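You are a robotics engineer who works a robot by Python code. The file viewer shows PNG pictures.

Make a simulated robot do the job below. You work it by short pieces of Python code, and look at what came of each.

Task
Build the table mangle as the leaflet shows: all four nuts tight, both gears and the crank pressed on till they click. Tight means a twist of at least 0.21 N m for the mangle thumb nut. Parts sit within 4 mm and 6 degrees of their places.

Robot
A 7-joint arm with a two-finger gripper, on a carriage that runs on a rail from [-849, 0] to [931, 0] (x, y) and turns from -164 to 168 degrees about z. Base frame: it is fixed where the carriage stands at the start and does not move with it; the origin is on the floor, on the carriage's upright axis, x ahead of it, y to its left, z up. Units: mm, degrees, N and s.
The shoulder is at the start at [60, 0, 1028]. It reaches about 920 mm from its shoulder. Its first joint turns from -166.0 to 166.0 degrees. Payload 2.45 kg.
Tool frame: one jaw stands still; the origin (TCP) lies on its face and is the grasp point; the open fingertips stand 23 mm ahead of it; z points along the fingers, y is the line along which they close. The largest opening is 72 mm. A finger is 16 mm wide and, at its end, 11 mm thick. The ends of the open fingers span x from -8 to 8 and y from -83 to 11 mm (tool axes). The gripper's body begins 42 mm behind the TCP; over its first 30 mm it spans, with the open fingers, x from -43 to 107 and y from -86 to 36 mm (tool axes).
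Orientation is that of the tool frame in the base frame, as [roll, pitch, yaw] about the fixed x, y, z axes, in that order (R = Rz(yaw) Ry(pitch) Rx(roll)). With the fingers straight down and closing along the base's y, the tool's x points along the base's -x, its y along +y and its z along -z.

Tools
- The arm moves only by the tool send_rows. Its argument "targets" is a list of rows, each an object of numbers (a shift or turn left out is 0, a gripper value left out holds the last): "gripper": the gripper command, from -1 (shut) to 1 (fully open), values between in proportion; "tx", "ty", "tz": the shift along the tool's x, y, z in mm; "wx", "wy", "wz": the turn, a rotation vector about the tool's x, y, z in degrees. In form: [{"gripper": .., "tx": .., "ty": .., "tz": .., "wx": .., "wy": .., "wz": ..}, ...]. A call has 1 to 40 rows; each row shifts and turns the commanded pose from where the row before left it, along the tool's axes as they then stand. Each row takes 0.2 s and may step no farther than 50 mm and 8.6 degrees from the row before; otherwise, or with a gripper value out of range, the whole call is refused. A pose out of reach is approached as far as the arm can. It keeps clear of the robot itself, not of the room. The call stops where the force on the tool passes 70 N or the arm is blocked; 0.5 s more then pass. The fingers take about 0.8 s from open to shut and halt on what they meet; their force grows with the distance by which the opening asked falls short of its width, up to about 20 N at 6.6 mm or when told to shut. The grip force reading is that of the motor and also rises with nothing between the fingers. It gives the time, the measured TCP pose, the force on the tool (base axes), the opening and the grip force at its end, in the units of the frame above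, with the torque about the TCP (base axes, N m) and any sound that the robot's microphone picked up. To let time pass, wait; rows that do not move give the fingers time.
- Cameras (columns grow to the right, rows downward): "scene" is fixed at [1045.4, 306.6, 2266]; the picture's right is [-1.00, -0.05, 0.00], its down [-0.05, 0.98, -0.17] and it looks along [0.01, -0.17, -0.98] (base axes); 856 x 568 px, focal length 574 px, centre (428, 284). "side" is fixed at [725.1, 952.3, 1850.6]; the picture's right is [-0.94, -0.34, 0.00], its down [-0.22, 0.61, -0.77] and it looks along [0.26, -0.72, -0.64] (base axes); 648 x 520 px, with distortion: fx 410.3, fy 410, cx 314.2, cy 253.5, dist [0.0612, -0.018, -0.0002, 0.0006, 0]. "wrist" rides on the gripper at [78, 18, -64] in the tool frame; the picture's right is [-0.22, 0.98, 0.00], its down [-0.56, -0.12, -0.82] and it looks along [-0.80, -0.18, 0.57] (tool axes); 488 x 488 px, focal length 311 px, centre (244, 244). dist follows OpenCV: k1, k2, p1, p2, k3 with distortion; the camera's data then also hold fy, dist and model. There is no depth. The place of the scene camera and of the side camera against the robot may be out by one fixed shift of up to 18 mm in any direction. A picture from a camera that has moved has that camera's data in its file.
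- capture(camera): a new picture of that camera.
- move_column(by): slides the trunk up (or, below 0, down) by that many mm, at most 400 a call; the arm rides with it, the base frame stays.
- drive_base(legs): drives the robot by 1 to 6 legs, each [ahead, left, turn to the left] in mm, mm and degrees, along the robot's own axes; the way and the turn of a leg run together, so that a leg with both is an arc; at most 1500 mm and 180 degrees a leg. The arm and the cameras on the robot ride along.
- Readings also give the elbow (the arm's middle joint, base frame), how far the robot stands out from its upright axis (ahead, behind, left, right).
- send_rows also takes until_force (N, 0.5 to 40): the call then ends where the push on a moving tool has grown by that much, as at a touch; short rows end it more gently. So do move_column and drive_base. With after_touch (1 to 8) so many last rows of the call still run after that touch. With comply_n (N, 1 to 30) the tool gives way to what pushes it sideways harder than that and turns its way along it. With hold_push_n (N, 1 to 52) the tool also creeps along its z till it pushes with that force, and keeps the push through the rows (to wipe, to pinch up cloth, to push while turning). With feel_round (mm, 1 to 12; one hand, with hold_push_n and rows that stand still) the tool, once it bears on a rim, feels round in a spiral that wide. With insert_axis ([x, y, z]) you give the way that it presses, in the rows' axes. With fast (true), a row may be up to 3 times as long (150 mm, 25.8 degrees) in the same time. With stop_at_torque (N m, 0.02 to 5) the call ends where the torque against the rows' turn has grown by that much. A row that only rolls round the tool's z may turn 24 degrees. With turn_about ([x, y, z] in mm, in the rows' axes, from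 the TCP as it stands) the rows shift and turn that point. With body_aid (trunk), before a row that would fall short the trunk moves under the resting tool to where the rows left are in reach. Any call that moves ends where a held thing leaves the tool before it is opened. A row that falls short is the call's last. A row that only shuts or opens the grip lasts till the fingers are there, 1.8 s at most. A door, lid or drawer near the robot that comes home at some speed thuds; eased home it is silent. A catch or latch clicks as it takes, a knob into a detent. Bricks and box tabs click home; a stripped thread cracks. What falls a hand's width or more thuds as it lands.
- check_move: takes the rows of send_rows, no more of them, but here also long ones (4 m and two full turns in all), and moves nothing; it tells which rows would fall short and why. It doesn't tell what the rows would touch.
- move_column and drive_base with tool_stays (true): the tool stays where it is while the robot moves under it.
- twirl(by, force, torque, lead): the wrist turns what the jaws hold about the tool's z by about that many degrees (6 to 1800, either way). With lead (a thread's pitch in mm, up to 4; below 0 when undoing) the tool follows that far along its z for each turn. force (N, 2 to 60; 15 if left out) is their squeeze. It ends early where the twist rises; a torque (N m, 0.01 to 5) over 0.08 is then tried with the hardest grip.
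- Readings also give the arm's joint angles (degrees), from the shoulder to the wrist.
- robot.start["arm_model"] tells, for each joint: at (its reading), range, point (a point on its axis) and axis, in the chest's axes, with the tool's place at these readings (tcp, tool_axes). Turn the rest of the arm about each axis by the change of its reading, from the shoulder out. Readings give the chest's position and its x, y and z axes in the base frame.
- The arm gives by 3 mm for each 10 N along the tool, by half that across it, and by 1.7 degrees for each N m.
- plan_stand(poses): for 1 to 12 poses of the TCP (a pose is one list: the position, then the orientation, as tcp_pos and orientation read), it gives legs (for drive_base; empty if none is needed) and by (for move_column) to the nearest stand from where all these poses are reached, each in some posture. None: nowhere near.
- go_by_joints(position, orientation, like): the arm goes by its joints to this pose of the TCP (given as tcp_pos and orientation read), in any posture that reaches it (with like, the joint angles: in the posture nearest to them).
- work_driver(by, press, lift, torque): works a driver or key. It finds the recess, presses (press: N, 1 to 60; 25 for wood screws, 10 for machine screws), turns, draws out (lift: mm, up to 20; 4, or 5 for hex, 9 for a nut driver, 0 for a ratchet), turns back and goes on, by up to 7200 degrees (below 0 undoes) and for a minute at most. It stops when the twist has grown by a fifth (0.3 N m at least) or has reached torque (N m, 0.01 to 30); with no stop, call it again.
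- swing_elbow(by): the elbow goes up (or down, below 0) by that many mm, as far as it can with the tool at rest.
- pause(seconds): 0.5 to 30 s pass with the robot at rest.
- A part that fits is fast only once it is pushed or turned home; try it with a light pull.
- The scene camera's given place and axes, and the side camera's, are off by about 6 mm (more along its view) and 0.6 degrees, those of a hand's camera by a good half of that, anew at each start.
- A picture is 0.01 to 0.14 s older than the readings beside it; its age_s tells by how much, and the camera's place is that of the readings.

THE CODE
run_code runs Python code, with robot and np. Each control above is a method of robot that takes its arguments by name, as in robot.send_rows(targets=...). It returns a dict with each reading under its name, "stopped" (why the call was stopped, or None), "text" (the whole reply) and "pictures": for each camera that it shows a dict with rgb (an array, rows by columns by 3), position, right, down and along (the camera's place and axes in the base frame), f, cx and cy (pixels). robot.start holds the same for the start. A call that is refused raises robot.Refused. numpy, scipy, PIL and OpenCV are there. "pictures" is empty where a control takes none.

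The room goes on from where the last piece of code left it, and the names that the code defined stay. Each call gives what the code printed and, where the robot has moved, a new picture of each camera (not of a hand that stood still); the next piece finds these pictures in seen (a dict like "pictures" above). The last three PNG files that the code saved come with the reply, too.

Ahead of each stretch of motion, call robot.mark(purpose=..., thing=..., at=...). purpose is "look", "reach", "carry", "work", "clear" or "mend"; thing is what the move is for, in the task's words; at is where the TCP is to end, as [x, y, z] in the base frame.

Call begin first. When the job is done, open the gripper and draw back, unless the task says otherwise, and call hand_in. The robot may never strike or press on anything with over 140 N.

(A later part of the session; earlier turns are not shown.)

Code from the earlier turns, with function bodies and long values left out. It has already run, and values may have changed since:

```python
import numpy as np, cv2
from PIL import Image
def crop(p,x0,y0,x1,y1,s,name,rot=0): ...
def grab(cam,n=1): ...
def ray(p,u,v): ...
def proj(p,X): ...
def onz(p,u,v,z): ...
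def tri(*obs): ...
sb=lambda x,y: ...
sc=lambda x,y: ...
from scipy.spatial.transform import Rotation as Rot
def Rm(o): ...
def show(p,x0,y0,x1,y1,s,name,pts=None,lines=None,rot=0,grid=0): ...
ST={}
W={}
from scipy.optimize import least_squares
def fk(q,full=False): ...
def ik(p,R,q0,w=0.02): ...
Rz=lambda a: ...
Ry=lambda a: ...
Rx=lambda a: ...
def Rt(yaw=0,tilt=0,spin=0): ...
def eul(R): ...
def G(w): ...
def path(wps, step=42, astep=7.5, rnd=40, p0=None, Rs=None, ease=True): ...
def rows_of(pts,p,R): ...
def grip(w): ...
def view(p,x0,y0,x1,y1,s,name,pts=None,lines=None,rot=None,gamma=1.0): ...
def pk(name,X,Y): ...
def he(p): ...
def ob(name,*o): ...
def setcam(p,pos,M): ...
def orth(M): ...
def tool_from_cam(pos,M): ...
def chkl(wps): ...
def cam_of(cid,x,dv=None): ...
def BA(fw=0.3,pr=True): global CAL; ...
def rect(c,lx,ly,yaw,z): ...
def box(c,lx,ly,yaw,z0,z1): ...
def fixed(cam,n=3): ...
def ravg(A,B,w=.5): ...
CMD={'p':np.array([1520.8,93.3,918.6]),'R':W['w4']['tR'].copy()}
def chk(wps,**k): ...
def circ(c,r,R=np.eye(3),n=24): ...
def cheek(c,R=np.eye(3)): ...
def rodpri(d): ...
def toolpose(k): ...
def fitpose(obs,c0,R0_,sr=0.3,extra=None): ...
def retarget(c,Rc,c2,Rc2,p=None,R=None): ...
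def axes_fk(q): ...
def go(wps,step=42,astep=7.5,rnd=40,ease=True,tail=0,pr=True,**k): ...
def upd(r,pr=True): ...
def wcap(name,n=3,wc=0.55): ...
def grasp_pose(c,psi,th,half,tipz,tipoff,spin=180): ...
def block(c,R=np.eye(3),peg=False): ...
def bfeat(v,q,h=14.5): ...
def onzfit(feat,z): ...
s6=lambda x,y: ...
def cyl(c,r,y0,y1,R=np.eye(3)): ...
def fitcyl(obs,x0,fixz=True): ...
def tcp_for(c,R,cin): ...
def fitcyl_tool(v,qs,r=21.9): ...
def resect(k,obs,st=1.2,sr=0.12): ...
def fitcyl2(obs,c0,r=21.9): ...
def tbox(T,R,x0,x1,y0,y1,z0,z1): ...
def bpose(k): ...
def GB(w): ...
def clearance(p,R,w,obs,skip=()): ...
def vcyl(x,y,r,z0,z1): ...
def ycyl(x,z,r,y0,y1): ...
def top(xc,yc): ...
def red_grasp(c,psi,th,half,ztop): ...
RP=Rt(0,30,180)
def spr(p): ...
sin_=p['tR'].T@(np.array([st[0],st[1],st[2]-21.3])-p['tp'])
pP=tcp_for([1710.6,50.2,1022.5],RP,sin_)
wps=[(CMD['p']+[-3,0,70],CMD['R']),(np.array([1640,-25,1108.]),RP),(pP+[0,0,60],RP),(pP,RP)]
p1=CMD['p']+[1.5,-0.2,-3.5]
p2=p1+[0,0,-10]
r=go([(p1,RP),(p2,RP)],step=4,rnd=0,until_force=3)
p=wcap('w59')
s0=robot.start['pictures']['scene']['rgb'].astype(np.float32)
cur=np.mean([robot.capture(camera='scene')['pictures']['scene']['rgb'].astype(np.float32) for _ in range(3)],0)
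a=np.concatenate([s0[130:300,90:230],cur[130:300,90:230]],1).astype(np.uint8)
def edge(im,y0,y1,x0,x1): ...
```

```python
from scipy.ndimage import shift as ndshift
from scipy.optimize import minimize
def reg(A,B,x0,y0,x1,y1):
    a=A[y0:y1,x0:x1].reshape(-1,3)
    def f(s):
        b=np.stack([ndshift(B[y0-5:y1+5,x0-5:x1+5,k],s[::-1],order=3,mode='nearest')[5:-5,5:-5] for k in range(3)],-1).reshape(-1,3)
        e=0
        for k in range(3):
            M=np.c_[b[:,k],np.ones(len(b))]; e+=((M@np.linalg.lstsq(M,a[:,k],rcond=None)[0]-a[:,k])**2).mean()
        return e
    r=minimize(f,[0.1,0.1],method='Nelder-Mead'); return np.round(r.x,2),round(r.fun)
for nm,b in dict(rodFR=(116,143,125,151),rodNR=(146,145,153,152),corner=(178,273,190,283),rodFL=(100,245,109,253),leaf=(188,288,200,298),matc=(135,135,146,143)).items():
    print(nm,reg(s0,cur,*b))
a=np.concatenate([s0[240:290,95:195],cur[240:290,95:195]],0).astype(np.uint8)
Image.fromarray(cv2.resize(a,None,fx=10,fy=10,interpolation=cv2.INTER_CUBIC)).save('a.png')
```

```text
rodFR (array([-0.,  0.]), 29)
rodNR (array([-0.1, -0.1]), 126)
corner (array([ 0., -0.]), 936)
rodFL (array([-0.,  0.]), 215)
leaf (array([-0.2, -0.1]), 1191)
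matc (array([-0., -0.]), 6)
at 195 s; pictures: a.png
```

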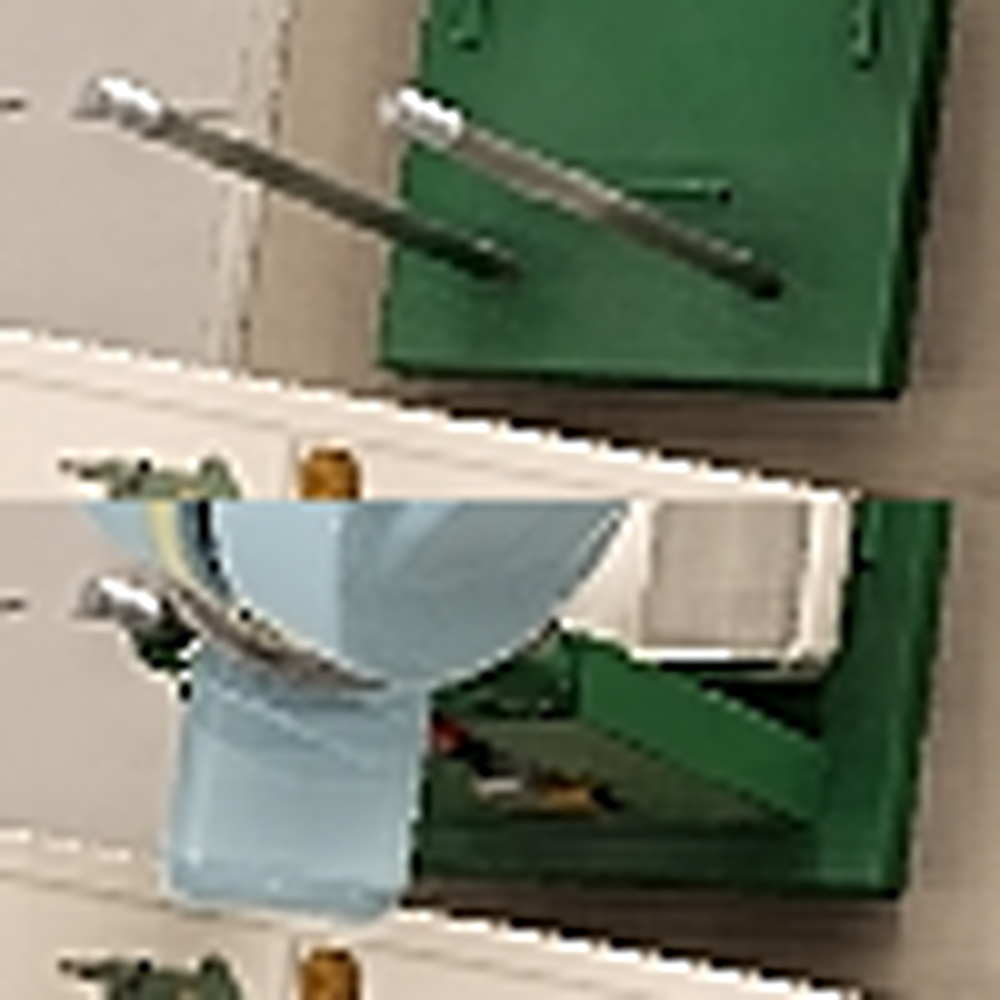

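```python
view('w43',60,0,190,90,9,'a',rot=0,pts=[(1742.9-4,51.1,z) for z in (1068.7,1063.7,1058.7,1053.7,1048.7,1043.7)],gamma=1.6)
view('w43',150,250,250,350,10,'b',rot=0,pts=[(1678.7+4,51.0,z) for z in (1068.7,1063.7,1058.7,1053.7,1048.7,1043.7)],gamma=1.0)
print([(k,np.round(v['tp']).tolist()) for k,v in W.items()])
```

```text
[('w0', [1261.0, -307.0, 1212.0]), ('w1', [1440.0, -39.0, 1109.0]), ('w2', [1516.0, 59.0, 1001.0]), ('w3', [1516.0, 59.0, 912.0]), ('w4', [1521.0, 93.0, 919.0]), ('w5', [1517.0, 93.0, 901.0]), ('w6', [1667.0, -75.0, 939.0]), ('w7', [1668.0, -80.0, 919.0]), ('w8', [1440.0, -191.0, 1001.0]), ('w9', [1532.0, -190.0, 969.0]), ('w10', [1689.0, -160.0, 1188.0]), ('w11', [1692.0, -190.0, 1173.0]), ('w12', [1690.0, -190.0, 1032.0]), ('w13', [1691.0, -190.0, 984.0]), ('w14', [1692.0, -194.0, 983.0]), ('w15', [1465.0, -269.0, 976.0]), ('w16', [1533.0, -266.0, 970.0]), ('w17', [1691.0, 70.0, 1186.0]), ('w18', [1692.0, 41.0, 985.0]), ('w19', [1691.0, 41.0, 978.0]), ('w20', [1693.0, 39.0, 969.0]), ('w21', [1535.0, -92.0, 940.0]), ('w22', [1537.0, -91.0, 896.0]), ('w23', [1689.0, -195.0, 1041.0]), ('w24', [1689.0, -195.0, 972.0]), ('w25', [1689.0, -197.0, 969.0]), ('w26', [1589.0, -180.0, 1025.0]), ('w27', [1378.0, 21.0, 946.0]), ('w28', [1377.0, 23.0, 896.0]), ('w29', [1688.0, 36.0, 1042.0]), ('w30', [1689.0, 34.0, 970.0]), ('w31', [1523.0, 359.0, 987.0]), ('w32', [1522.0, 359.0, 903.0]), ('w33', [1625.0, -72.0, 1114.0]), ('w34', [1727.0, -72.0, 1043.0]), ('w35', [1726.0, -72.0, 966.0]), ('w36', [1640.0, -55.0, 1041.0]), ('w37', [1600.0, 359.0, 985.0]), ('w38', [1726.0, -72.0, 1045.0]), ('w39', [1619.0, -55.0, 1064.0]), ('w40', [1509.0, -65.0, 940.0]), ('w41', [1509.0, -62.0, 900.0]), ('w42', [1691.0, 37.0, 1045.0]), ('w43', [1692.0, 38.0, 1033.0]), ('w44',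 [1692.0, 35.0, 1033.0]), ('w45', [1453.0, -262.0, 928.0]), ('w46', [1457.0, -257.0, 901.0]), ('w47', [1694.0, -194.0, 1049.0]), ('w48', [1694.0, -194.0, 1035.0]), ('w49', [1695.0, -198.0, 1037.0]), ('w50', [1618.0, -212.0, 928.0]), ('w51', [1621.0, -211.0, 903.0]), ('w52', [1704.0, -186.0, 1055.0]), ('w53', [1704.0, -186.0, 1053.0]), ('w54', [1704.0, -187.0, 1046.0]), ('w55', [1690.0, -190.0, 1073.0]), ('w56', [1609.0, -111.0, 928.0]), ('w57', [1613.0, -110.0, 905.0]), ('w58', [1704.0, 44.0, 1060.0]), ('w59', [1707.0, 44.0, 1047.0])]
at 195 s; pictures: a.png, b.png
```

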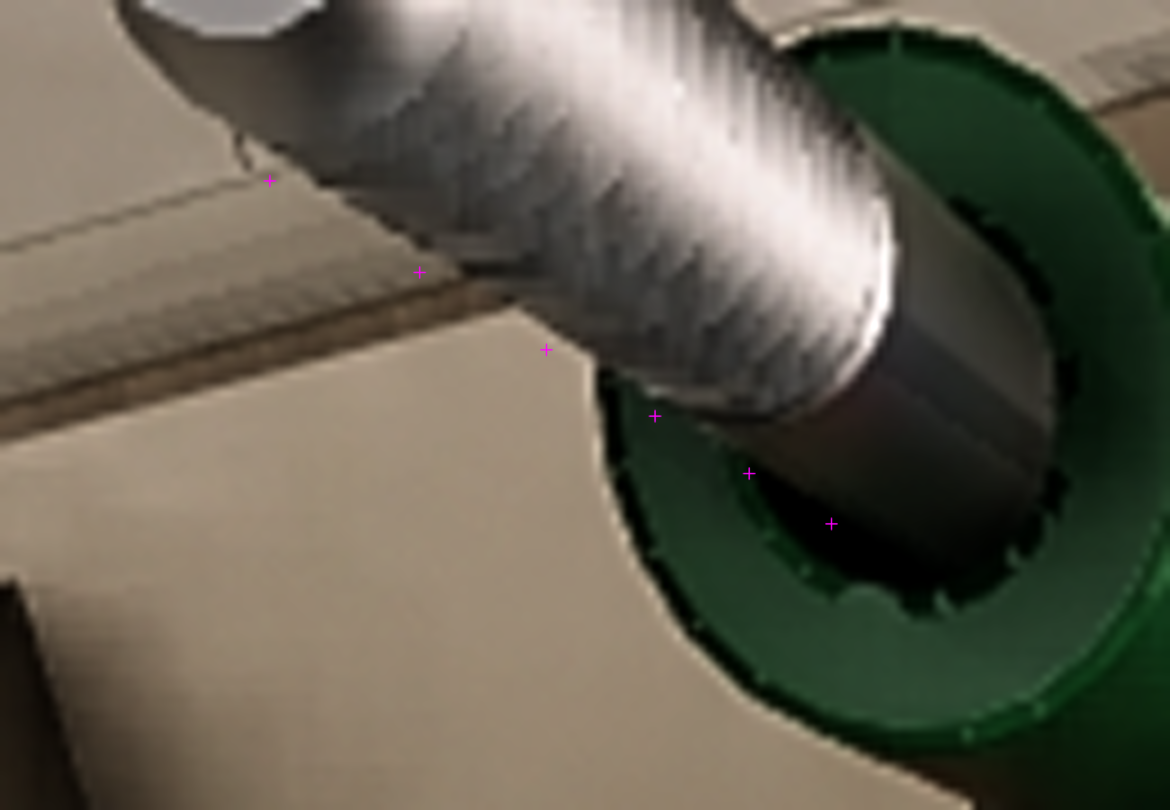

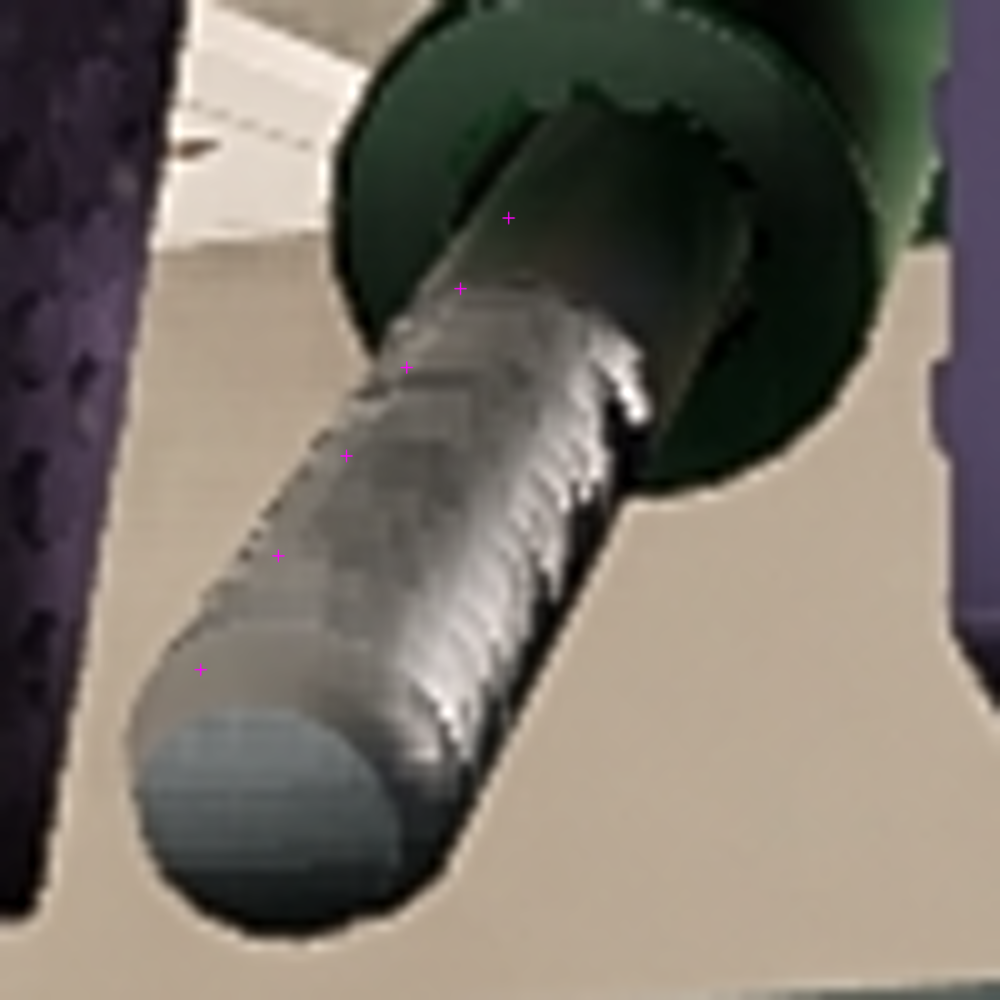

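```python
SH=np.array([987.6,0.5,1106.9])
def wd(p,R): return round(float(np.linalg.norm(np.array(p)-182*R[:,2]-SH)),1)
def Rbar(beta,lean=0): return Ry(-lean)@Rt(-90,beta,180)
print(np.round(Rbar(30),2))
def barpose(c,beta,lean=0,half=15,depth=12):
    # c: centre of bar's top face; lowest pad corner 'depth' below it
    R0_=Rbar(beta); t=np.radians(beta)
    tip=np.array([-half,-8*np.cos(t),-depth+8*np.sin(t)]); off=tip-23*R0_[:,2]
    return np.array(c)+Ry(-lean)@off,Ry(-lean)@R0_
def test(poses):
    rows=[];p,R=CMD['p'],CMD['R']
    for pp,RR in poses:
        d=R.T@(pp-p); w=np.degrees(Rot.from_matrix(R.T@RR).as_rotvec()); rows.append(dict(zip(('tx','ty','tz','wx','wy','wz'),map(float,np.r_[d,w])))); p,R=pp,RR
    return robot.check_move(targets=rows)['text']
for beta in (0,15,25,35,45):
    for lean in (0,3):
        a=barpose([1711,-64.6,1087],beta,lean); b=barpose([1711,-64.6,1048],beta,lean); m=barpose([1550,0,1100],beta,lean)
        print(beta,lean,np.round(a[0]),wd(*a),wd(*b),test([(CMD['p']+[-120,0,60],CMD['R']),m,a,b])[:230])
```

```text
[[ 0.  -1.   0. ]
 [-0.9 -0.  -0.5]
 [ 0.5 -0.  -0.9]]
0 0 [1696.  -73. 1098.] 732.9 724.7 every row is in reach
0 3 [1695.  -73. 1097.] 722.9 714.6 every row is in reach
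15 0 [1696.  -66. 1099.] 728.4 720.4 every row is in reach
15 3 [1695.  -66. 1098.] 718.6 710.5 every row is in reach
25 0 [1696.  -62. 1099.] 725.8 718.3 every row is in reach
25 3 [1695.  -62. 1098.] 716.5 709.1 every row is in reach
35 0 [1696.  -58. 1098.] 723.7 717.1 every row is in reach
35 3 [1695.  -58. 1098.] 715.3 708.7 every row is in reach
45 0 [1696.  -54. 1097.] 722.1 716.7 every row is in reach
45 3 [1696.  -54. 1096.] 714.8 709.5 every row is in reach
at 195 s; pictures: scene, wrist, side
```

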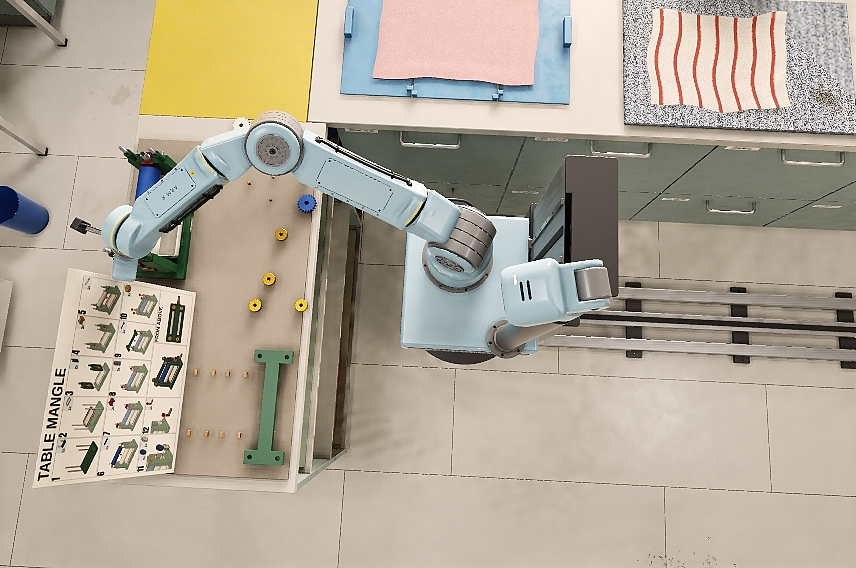

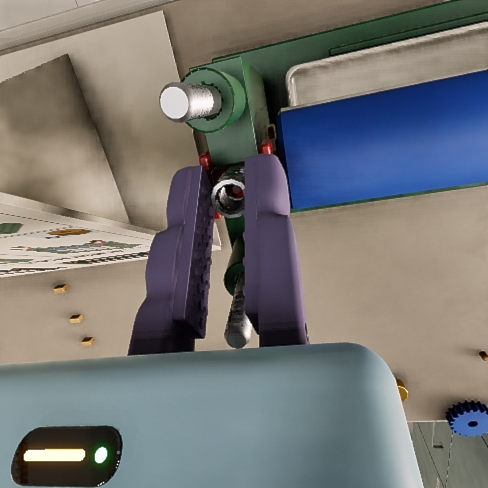

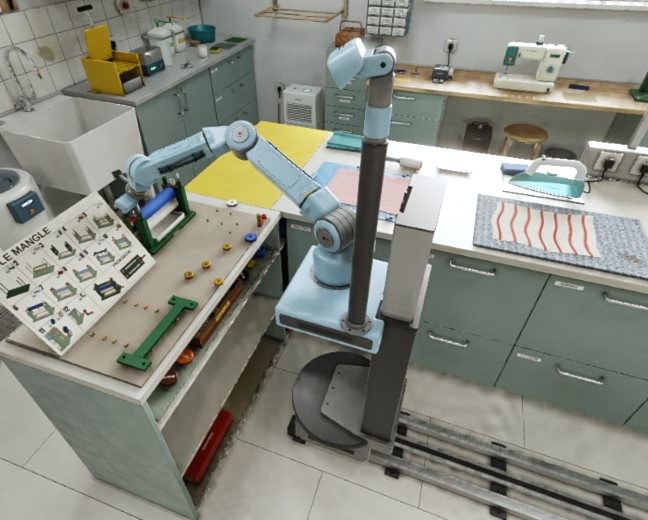

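```python
robot.mark(purpose='clear',thing='spring',at=[float(v) for v in CMD['p']+[-14,-3,30]])
grip(23)
r=go([(CMD['p']+[-0.5,-2.5,2],RP,23),(CMD['p']+[-14,-3,30],RP,23)],step=20,rnd=0)
p=wcap('w60')
view('w60',140,50,340,250,6,'a',lines=[circ((1711,50,1010.5),7),circ((1711,50,1032),7)],rot=0)
def sim(wps,q=None,**k):
    q=np.array(ST['r']['joint angles'] if q is None else q); out=[]
    for pp,RR,w in path(wps,p0=CMD['p'],Rs=CMD['R'],**k)[0]:
        q,e=ik(pp,RR,q); out.append(np.r_[q,e])
    return np.array(out)
cB=np.array([1411.8,365.5,891.])
pg,Rg=barpose(cB,12,0,half=19,depth=12); pre=pg+[0,0,50]
wps=[(np.array([1630,55,1095.]),Rt(-8,28,180),23),(pre+[30,-50,75],Rt(-80,14,180),44),(pre,Rg,44)]
print(np.round(sim(wps))[::3]); chk(wps)
```

```text
t 195.7 p [1705.6, 43.4, 1047.6] o [-179.8, -30.2, -0.2] F [-0.2, -0.3, 0.5] T [0.01, 0.01, 0.01] w 22.9 gf 0.0 q [23.0, 62.1, 58.9, 72.9, 120.4, -57.9, 62.6] ['mean force: [0.24, 0.09, 1.03]']
t 196.7 p [1690.3, 39.9, 1076.7] o [-179.8, -30.2, -0.4] F [-0.2, 0.4, 0.5] T [0.01, 0.04, -0.02] w 22.9 gf 0.0 q [24.8, 58.5, 59.9, 75.6, 123.1, -58.9, 62.6] []
  cmd [1692.8   41.  1075.1] reading-cmd [-2.49, -1.14, 1.63] [0.17, -0.2, -0.3]
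w60 cam-cmd [-0.14, 0.53, 4.02] read-cmd [-2.49, -1.14, 1.63]
[[ 25.  56.  59.  79. 124. -59.  67.   0.]
 [ 18.  45.  51.  93. 128. -61.  98.   0.]
 [  4.  42.  44.  96. 138. -68. 126.   0.]
 [ -9.  43.  38.  95. 151. -73. 150.   0.]
 [-20.  46.  34.  92. 162. -74. 172.   0.]
 [-31.  49.  21.  94. 164. -59. 172.  18.]]
16 would fall short: row 15 (row 15: joint 5, 7 at its end (1 is at the shoulder); short by 28.0 mm and 3.0 degrees; another posture of the arm reaches the last pose; with body_aid the robot looks for a place from which the rows are in reach)
at 197 s; pictures: scene, wrist, side, a.png
```

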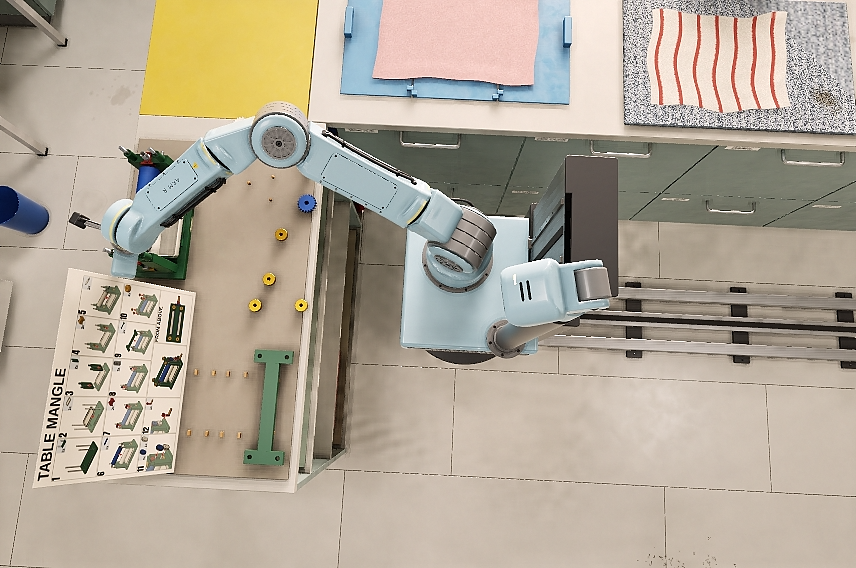

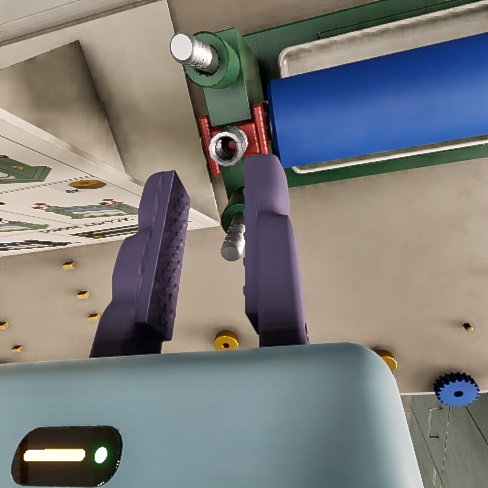

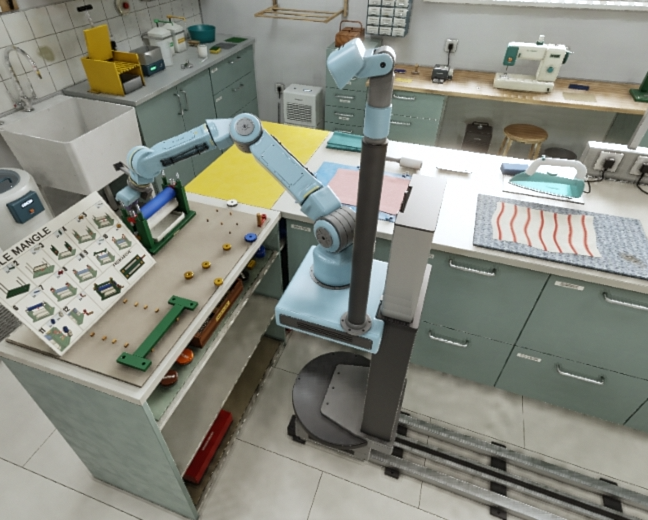

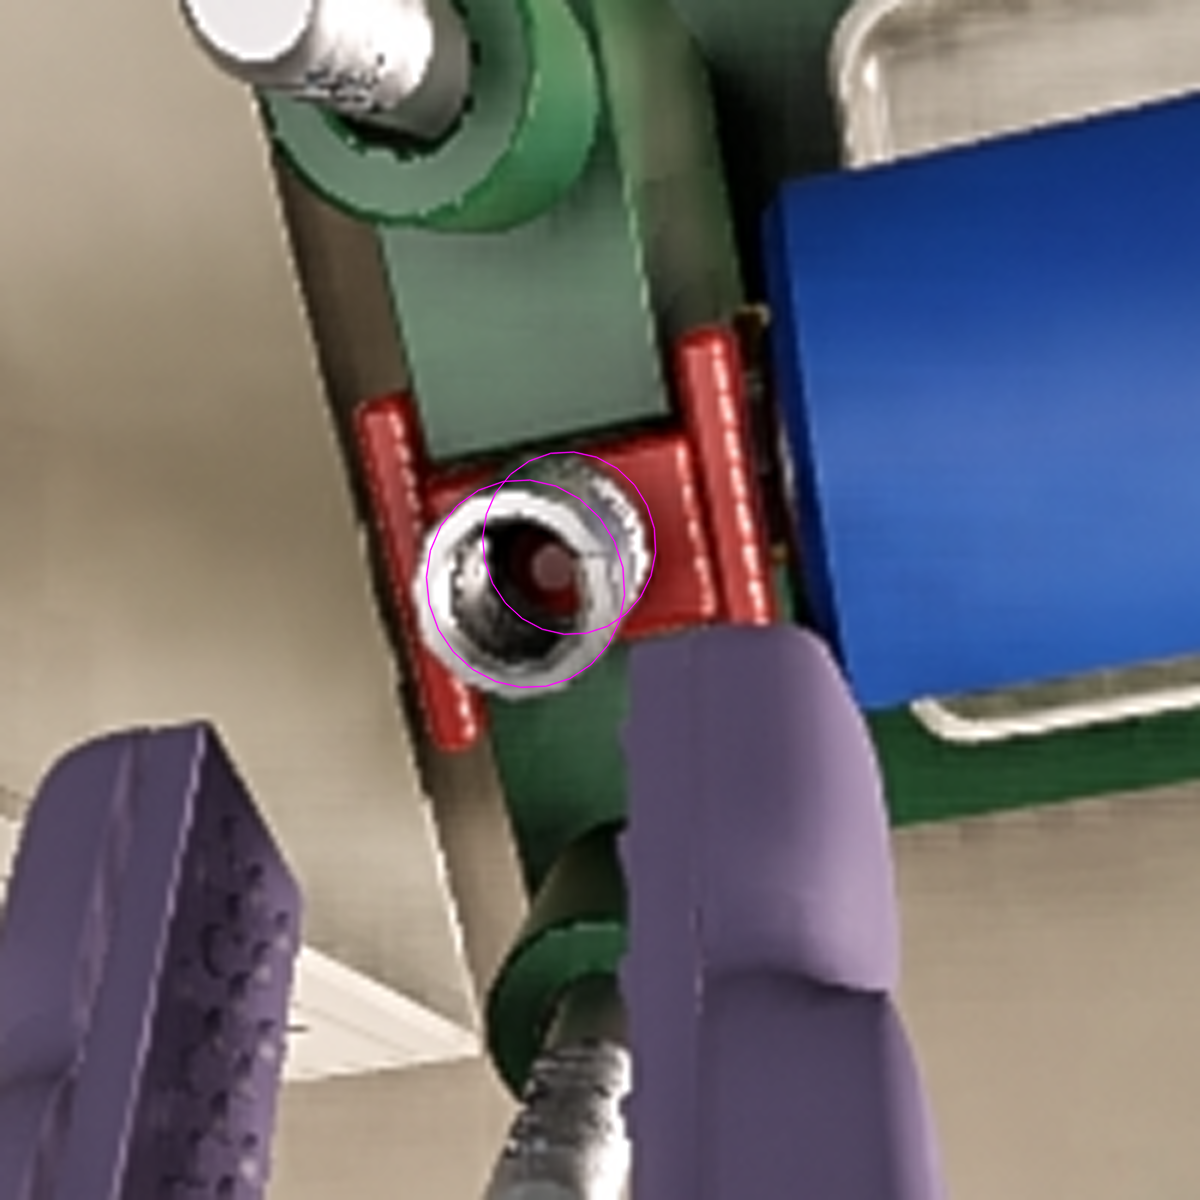

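```python
def ik_free(p,R,q0,j3):
    q0=np.array(q0,float)
    def f(q):
        pp,RR=fk(q); return np.r_[pp-p,5*np.degrees(Rot.from_matrix(RR@R.T).as_rotvec()),(q[2]-j3)]
    s=least_squares(f,q0); q=(s.x+180)%360-180; return q,np.linalg.norm(s.fun)
def flip(q): 
    q=np.array(q,float); q[4]+=180;q[5]*=-1;q[6]+=180; return (q+180)%360-180
def scan(p,R,j3s=(70,50,30,10,-10,-30,-50),q0=[0,50,40,80,140,-70,100]):
    q=np.array(q0,float)
    for j3 in j3s:
        q,e=ik_free(p,R,q,j3)
        if q[5]>0: q=flip(q)
        el=fk(q,True)[2][3]
        print(j3,np.round(q).astype(int).tolist(),'flip',np.round(flip(q)[4:]).astype(int).tolist(),'elbow',np.round(el).astype(int).tolist(),round(e,1))
for beta in (0,12):
    print('pick',beta); scan(*barpose(cB,beta,0,19,12))
    print('place',beta); scan(*barpose([1711,-64.6,1087],beta,3))
```

```text
pick 0
70 [-2, 76, 70, 98, 125, -81, -151] flip [-55, 81, 29] elbow [1384, 50, 1194] 0.0
50 [-11, 62, 50, 98, 135, -60, -166] flip [-45, 60, 14] elbow [1349, 95, 1273] 0.0
30 [-22, 54, 30, 98, 152, -45, 175] flip [-28, 45, -5] elbow [1305, 147, 1317] 0.0
10 [-35, 50, 10, 98, 175, -38, 153] flip [-5, 38, -27] elbow [1262, 197, 1336] 0.0
-10 [-49, 50, -10, 98, -156, -38, 130] flip [24, 38, -50] elbow [1218, 247, 1336] 0.0
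-30 [-62, 54, -30, 98, -128, -45, 111] flip [52, 45, -69] elbow [1173, 296, 1317] 0.0
-50 [-73, 62, -50, 98, -103, -60, 101] flip [77, 60, -79] elbow [1127, 345, 1273] 0.0
place 0
70 [20, 71, 70, 34, 154, -113, 138] flip [-26, 113, -42] elbow [1365, -101, 1229] 0.0
50 [17, 66, 50, 34, 169, -106, 131] flip [-11, 106, -49] elbow [1361, -88, 1248] 0.0
30 [13, 63, 30, 34, -175, -101, 124] flip [5, 101, -56] elbow [1360, -70, 1260] 0.0
10 [8, 62, 10, 34, -158, -99, 117] flip [22, 99, -63] elbow [1361, -49, 1267] 0.0
-10 [3, 62, -10, 34, -140, -99, 112] flip [40, 99, -68] elbow [1363, -28, 1267] 0.0
-30 [-2, 63, -30, 34, -121, -102, 107] flip [59, 102, -73] elbow [1366, -8, 1260] 0.0
-50 [-6, 66, -50, 34, -101, -106, 104] flip [79, 106, -76] elbow [1371, 9, 1248] 0.0
pick 12
70 [-8, 77, 70, 91, 134, -99, -146] flip [-46, 99, 34] elbow [1379, 90, 1182] 0.0
50 [-16, 65, 50, 91, 142, -78, -161] flip [-38, 78, 19] elbow [1346, 129, 1256] 0.0
30 [-26, 57, 30, 91, 155, -63, -176] flip [-25, 63, 4] elbow [1303, 175, 1299] 0.0
10 [-39, 53, 10, 91, 172, -55, 167] flip [-8, 55, -13] elbow [1258, 221, 1318] 0.0
-10 [-51, 53, -10, 91, -167, -52, 149] flip [13, 52, -31] elbow [1213, 267, 1318] 0.0
-30 [-64, 57, -30, 91, -143, -55, 132] flip [37, 55, -48] elbow [1167, 312, 1299] 0.0
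-50 [-74, 65, -50, 91, -118, -65, 119] flip [62, 65, -61] elbow [1121, 355, 1256] 0.0
place 12
70 [18, 70, 70, 36, 144, -117, 144] flip [-36, 117, -36] elbow [1367, -86, 1232] 0.0
50 [15, 65, 50, 36, 158, -108, 137] flip [-22, 108, -43] elbow [1363, -71, 1252] 0.0
30 [10, 62, 30, 36, 173, -101, 129] flip [-7, 101, -51] elbow [1360, -51, 1267] 0.0
10 [5, 60, 10, 36, -171, -97, 122] flip [9, 97, -58] elbow [1360, -28, 1274] 0.0
-10 [-1, 60, -10, 36, -154, -95, 115] flip [26, 95, -65] elbow [1361, -4, 1274] 0.0
-30 [-6, 62, -30, 36, -136, -96, 109] flip [44, 96, -71] elbow [1363, 19, 1267] 0.0
-50 [-11, 65, -50, 36, -116, -100, 105] flip [64, 100, -75] elbow [1368, 38, 1252] 0.0
at 197 s; pictures: none, as the robot has not moved
```

```python
leaf=np.array([[1621+150*t,y,870+261*t] for t in np.linspace(0,1,31) for y in np.linspace(105,528,43)])
OB={'leaf':leaf,'rods':np.concatenate([vcyl(x,y,4,1036,1072) for x in (1679,1743) for y in (-180.3,51)]),'mat':np.array([[x,y,892] for x in np.arange(1320,1640,15) for y in np.arange(-290,530,15)])}
def jpath(q0,q1,w=44):
    for t in np.linspace(0,1,11):
        q=q0+(q1-q0)*t; p,R=fk(q); c=clearance(p,R,w,OB); print(round(t,1),np.round(p),np.round(R[:,2],2),c)
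pg,Rg=barpose(cB,12,0,half=19,depth=12); pre=pg+[0,0,50]
wpsA=[(np.array([1620,42,1098.]),RP,23),(np.array([1555,70,1120.]),Rt(0,38,180),44)]
qA=sim(wpsA)[-1][:7]; print(qA)
hi=pre+[0,0,60]
qB,e=ik(hi,Rg,[-25,50,30,95,-25,65,3]); print(qB,e)
jpath(qA,qB)
```

```text
[ 33.8  37.9  61.6 110.1 105.2 -44.2  90.1]
[-28.1  45.4  27.4  89.6 -51.2  73.1 -43.1] 0.007516132898302589
0.0 [1555.   70. 1120.] [ 0.6  0.  -0.8] {'leaf': ('mov', 157.5), 'rods': ('fix', 105.6), 'mat': ('mov', 205.0)}
0.1 [1578.  132. 1130.] [ 0.7  0.2 -0.7] {'leaf': ('fix', 140.1), 'rods': ('fix', 112.3), 'mat': ('mov', 207.2)}
0.2 [1582.  199. 1136.] [ 0.7  0.4 -0.6] {'leaf': ('fix', 139.2), 'rods': ('fix', 163.8), 'mat': ('mov', 202.5)}
0.3 [1567.  263. 1134.] [ 0.6  0.6 -0.6] {'leaf': ('fix', 151.1), 'rods': ('motor', 200.6), 'mat': ('mov', 190.8)}
0.4 [1537.  319. 1124.] [ 0.4  0.7 -0.6] {'leaf': ('fix', 174.7), 'rods': ('motor', 247.3), 'mat': ('mov', 173.4)}
0.5 [1499.  360. 1105.] [ 0.2  0.7 -0.7] {'leaf': ('mov', 203.3), 'rods': ('wrist', 263.9), 'mat': ('mov', 152.7)}
0.6 [1459.  384. 1080.] [ 0.1  0.7 -0.8] {'leaf': ('mov', 209.7), 'rods': ('wrist', 284.6), 'mat': ('mov', 131.3)}
0.7 [1425.  391. 1054.] [-0.1  0.5 -0.8] {'leaf': ('body', 211.4), 'rods': ('body', 306.1), 'mat': ('mov', 111.1)}
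0.8 [1402.  386. 1031.] [-0.1  0.3 -0.9] {'leaf': ('body', 207.3), 'rods': ('body', 322.4), 'mat': ('mov', 98.1)}
0.9 [1392.  374. 1016.] [-0.1  0.  -1. ] {'leaf': ('body', 207.9), 'rods': ('body', 337.3), 'mat': ('mov', 94.2)}
1.0 [1393.  362. 1013.] [ 0.  -0.2 -1. ] {'leaf': ('mov', 205.1), 'rods': ('cam', 356.3), 'mat': ('fix', 97.1)}
at 197 s; pictures: none, as the robot has not moved
```

```python
hi=pre+[0,0,25]
qB,e=ik_free(hi,Rg,[-35,48,15,92,-12,60,-10],18); print(qB,e)
robot.mark(purpose='reach',thing='top bar',at=[float(v) for v in pg])
r=go([(np.array([1635,42,1092.]),RP,23),(np.array([1590,70,1108.]),Rt(0,33,180),46)])
r=robot.go_by_joints(position=[float(v) for v in hi],orientation=[float(v) for v in eul(Rg)],like=[float(v) for v in qB]); upd(r)
CMD['p'],CMD['R']=hi.copy(),Rg.copy()
print(np.round(ST['p']-hi,1),np.round(np.degrees(Rot.from_matrix(ST['R']@Rg.T).as_rotvec()),2))
p=wcap('w61')
def bar(c,R=np.eye(3),t=11):
    prof=[(-45,-130),(45,-130),(45,-100),(15,-100),(15,100),(45,100),(45,130),(-45,130),(-45,100),(-15,100),(-15,-100),(-45,-100),(-45,-130)]
    L=[[(x,y,z) for x,y in prof] for z in (0,)]+[circ((x,y,0),5) for x in(-32,32) for y in(-115.6,115.6)]
    return [[np.array(c)+R@np.array(q) for q in l] for l in L]
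view('w61',0,0,488,400,2,'a',lines=bar(cB),rot=0)
```

```text
[-33.7  46.9  18.   90.6 -43.7  65.7 -44.1] 3.7990101710967243e-13
t 198.1 p [1590.1, 69.0, 1109.8] o [-179.8, -32.7, -0.2] F [0.1, 0.4, 0.6] T [0.0, 0.0, -0.01] w 46.0 gf 0.0 q [31.1, 44.5, 62.0, 100.1, 116.3, -51.4, 79.4] []
  cmd [1590.   70. 1108.] reading-cmd [0.1, -1.0, 1.8] [0.17, 0.3, -0.09]
t 203.5 p [1392.6, 362.2, 978.0] o [180.0, -12.2, -90.0] F [0.9, 0.6, 0.4] T [-0.02, 0.06, 0.01] w 46.0 gf 0.1 q [-34.5, 46.9, 16.9, 90.6, -43.0, 65.4, -44.5] []
[-0.2 -0.3 -0.2] [-0.2  0.   0. ]
w61 cam-cmd [-0.06, -1.85, 1.91] read-cmd [-0.2, -0.26, -0.16]
at 204 s; pictures: scene, wrist, side, a.png
```

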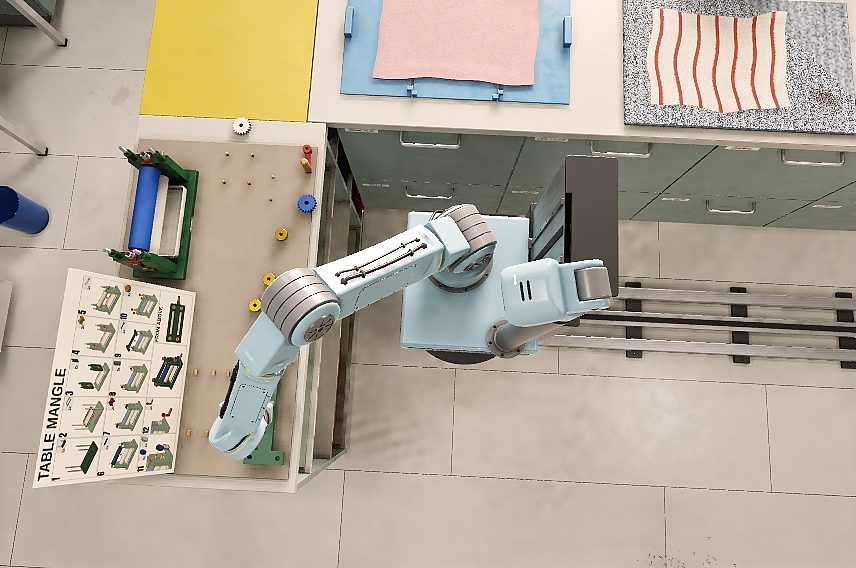

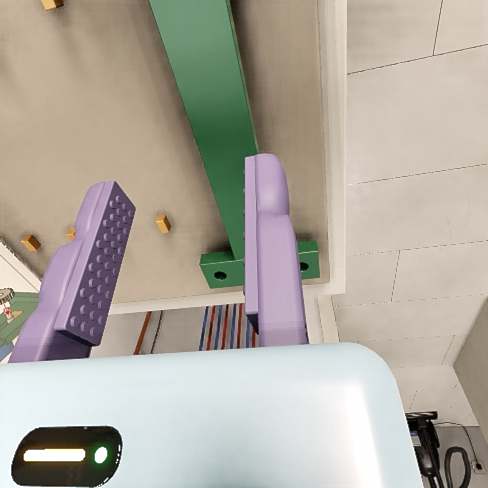

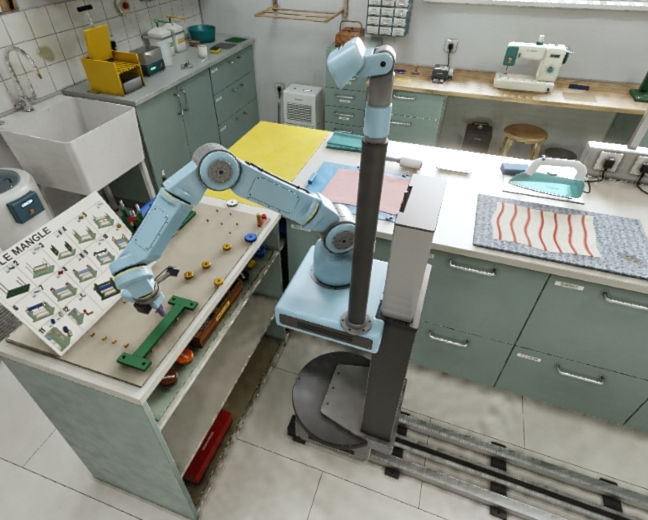

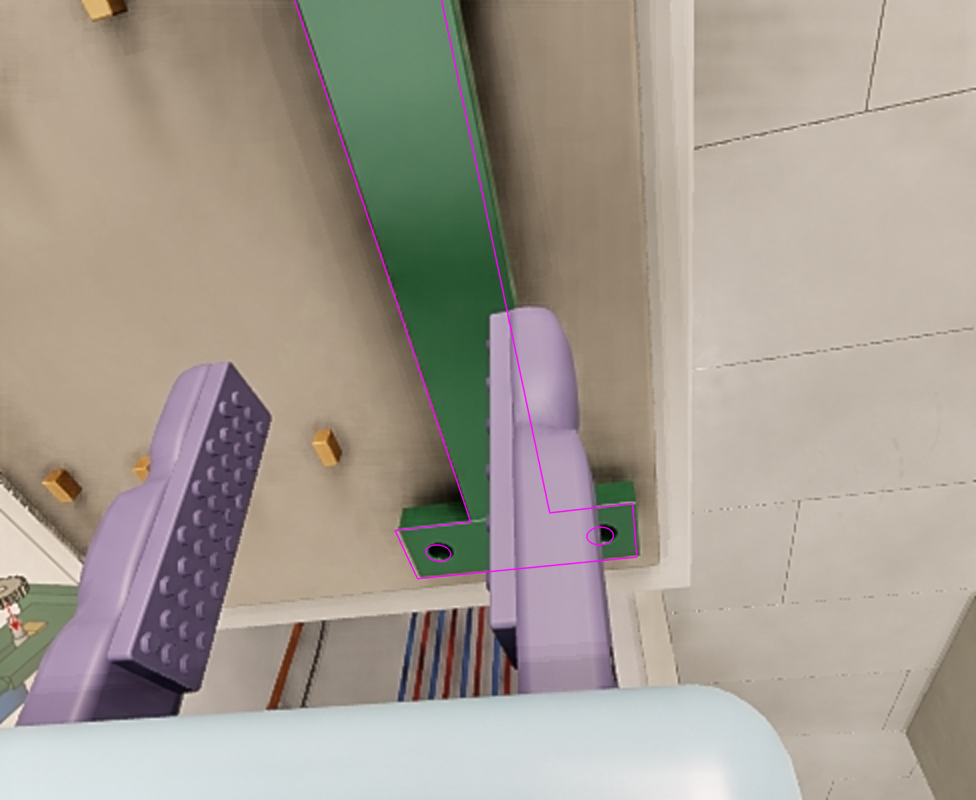

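```python
view('w61',190,220,330,300,9,'a',lines=bar(cB),rot=0,gamma=0.7)
view('w61',130,0,290,160,7,'b',lines=bar(cB),rot=0,gamma=0.7)
sd=fixed('side'); view(sd,100,280,220,390,9,'c',gamma=0.7)
```

```text
at 204 s; pictures: a.png, b.png, c.png
```

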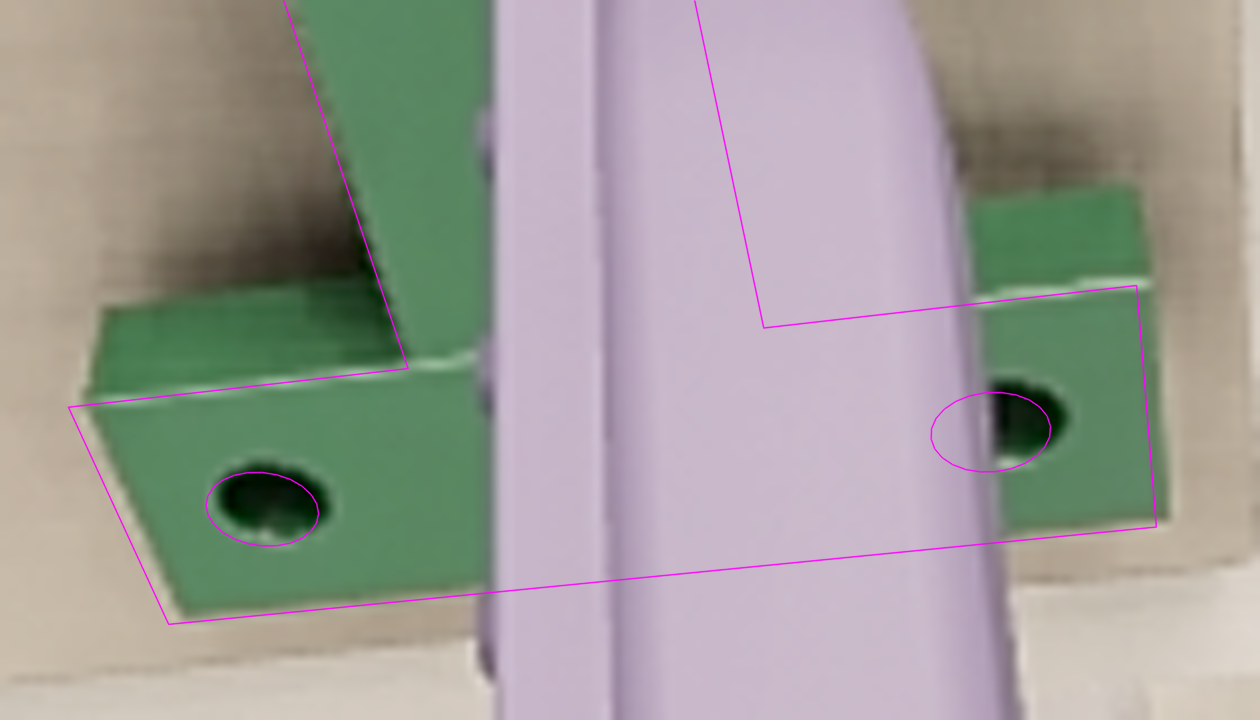

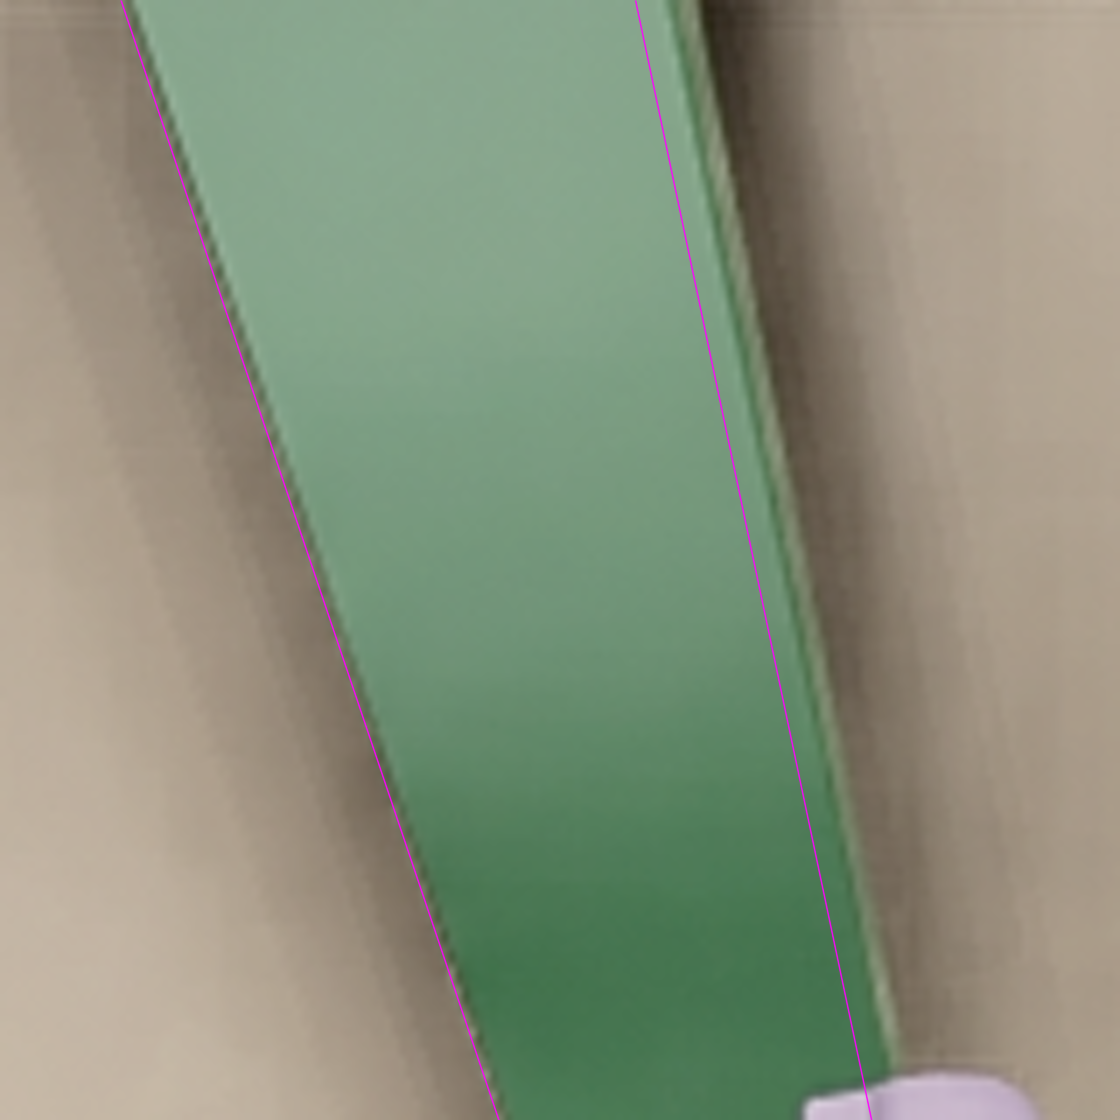

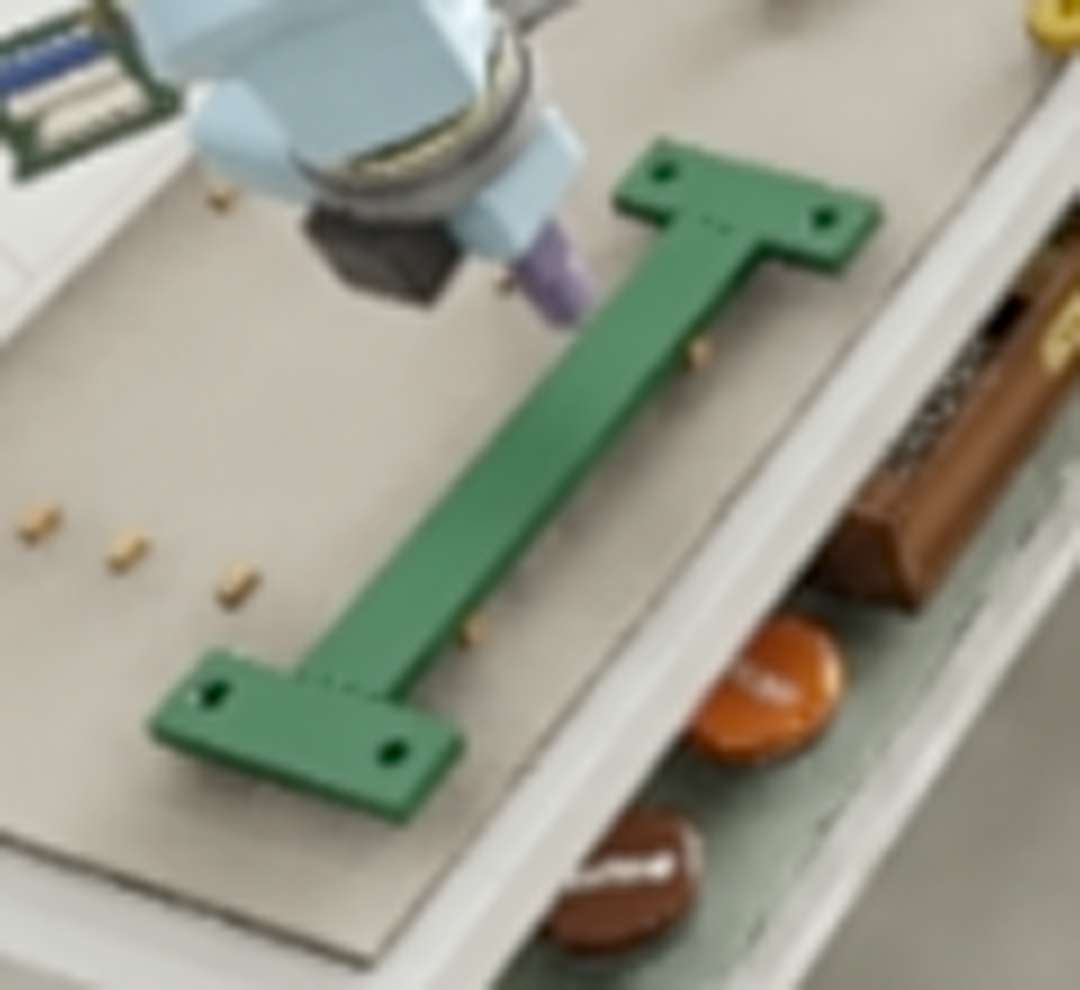

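```python
P={n:onz(*pk('a',*q),891) for n,q in dict(fi=(85,403),fo=(183,618),ni=(1152,282),no=(1171,519),hf=(273,500),hnr=(1068,418)).items()}
for n,v in P.items(): print(n,v)
for n,q in (('fi',(104,308)),('ni',(1140,182))):
    zs=np.arange(870,891,.25); d=[np.linalg.norm(onz(*pk('a',*q),z)[:2]-P[n][:2]) for z in zs]; print(n,zs[np.argmin(d)],min(d))
for q in ((130,0),(505,1120),(674,0),(892,1070)): print(onz(*pk('b',*q),891))
view('w61',20,190,200,270,7,'c',rot=0)
```

```text
fi [1455.2  465.2  891. ]
fo [1455.2  494.8  891. ]
ni [1365.6  465.3  891. ]
no [1365.5  494.6  891. ]
hf [1442.5  480.   891. ]
hnr [1373.3  480.3  891. ]
fi 879.5 0.10039605032347582
ni 879.25 0.4404934602969897
[1426.3  306.5  891. ]
[1426.3  380.6  891. ]
[1394.6  313.2  891. ]
[1394.4  382.2  891. ]
at 204 s; pictures: c.png
```

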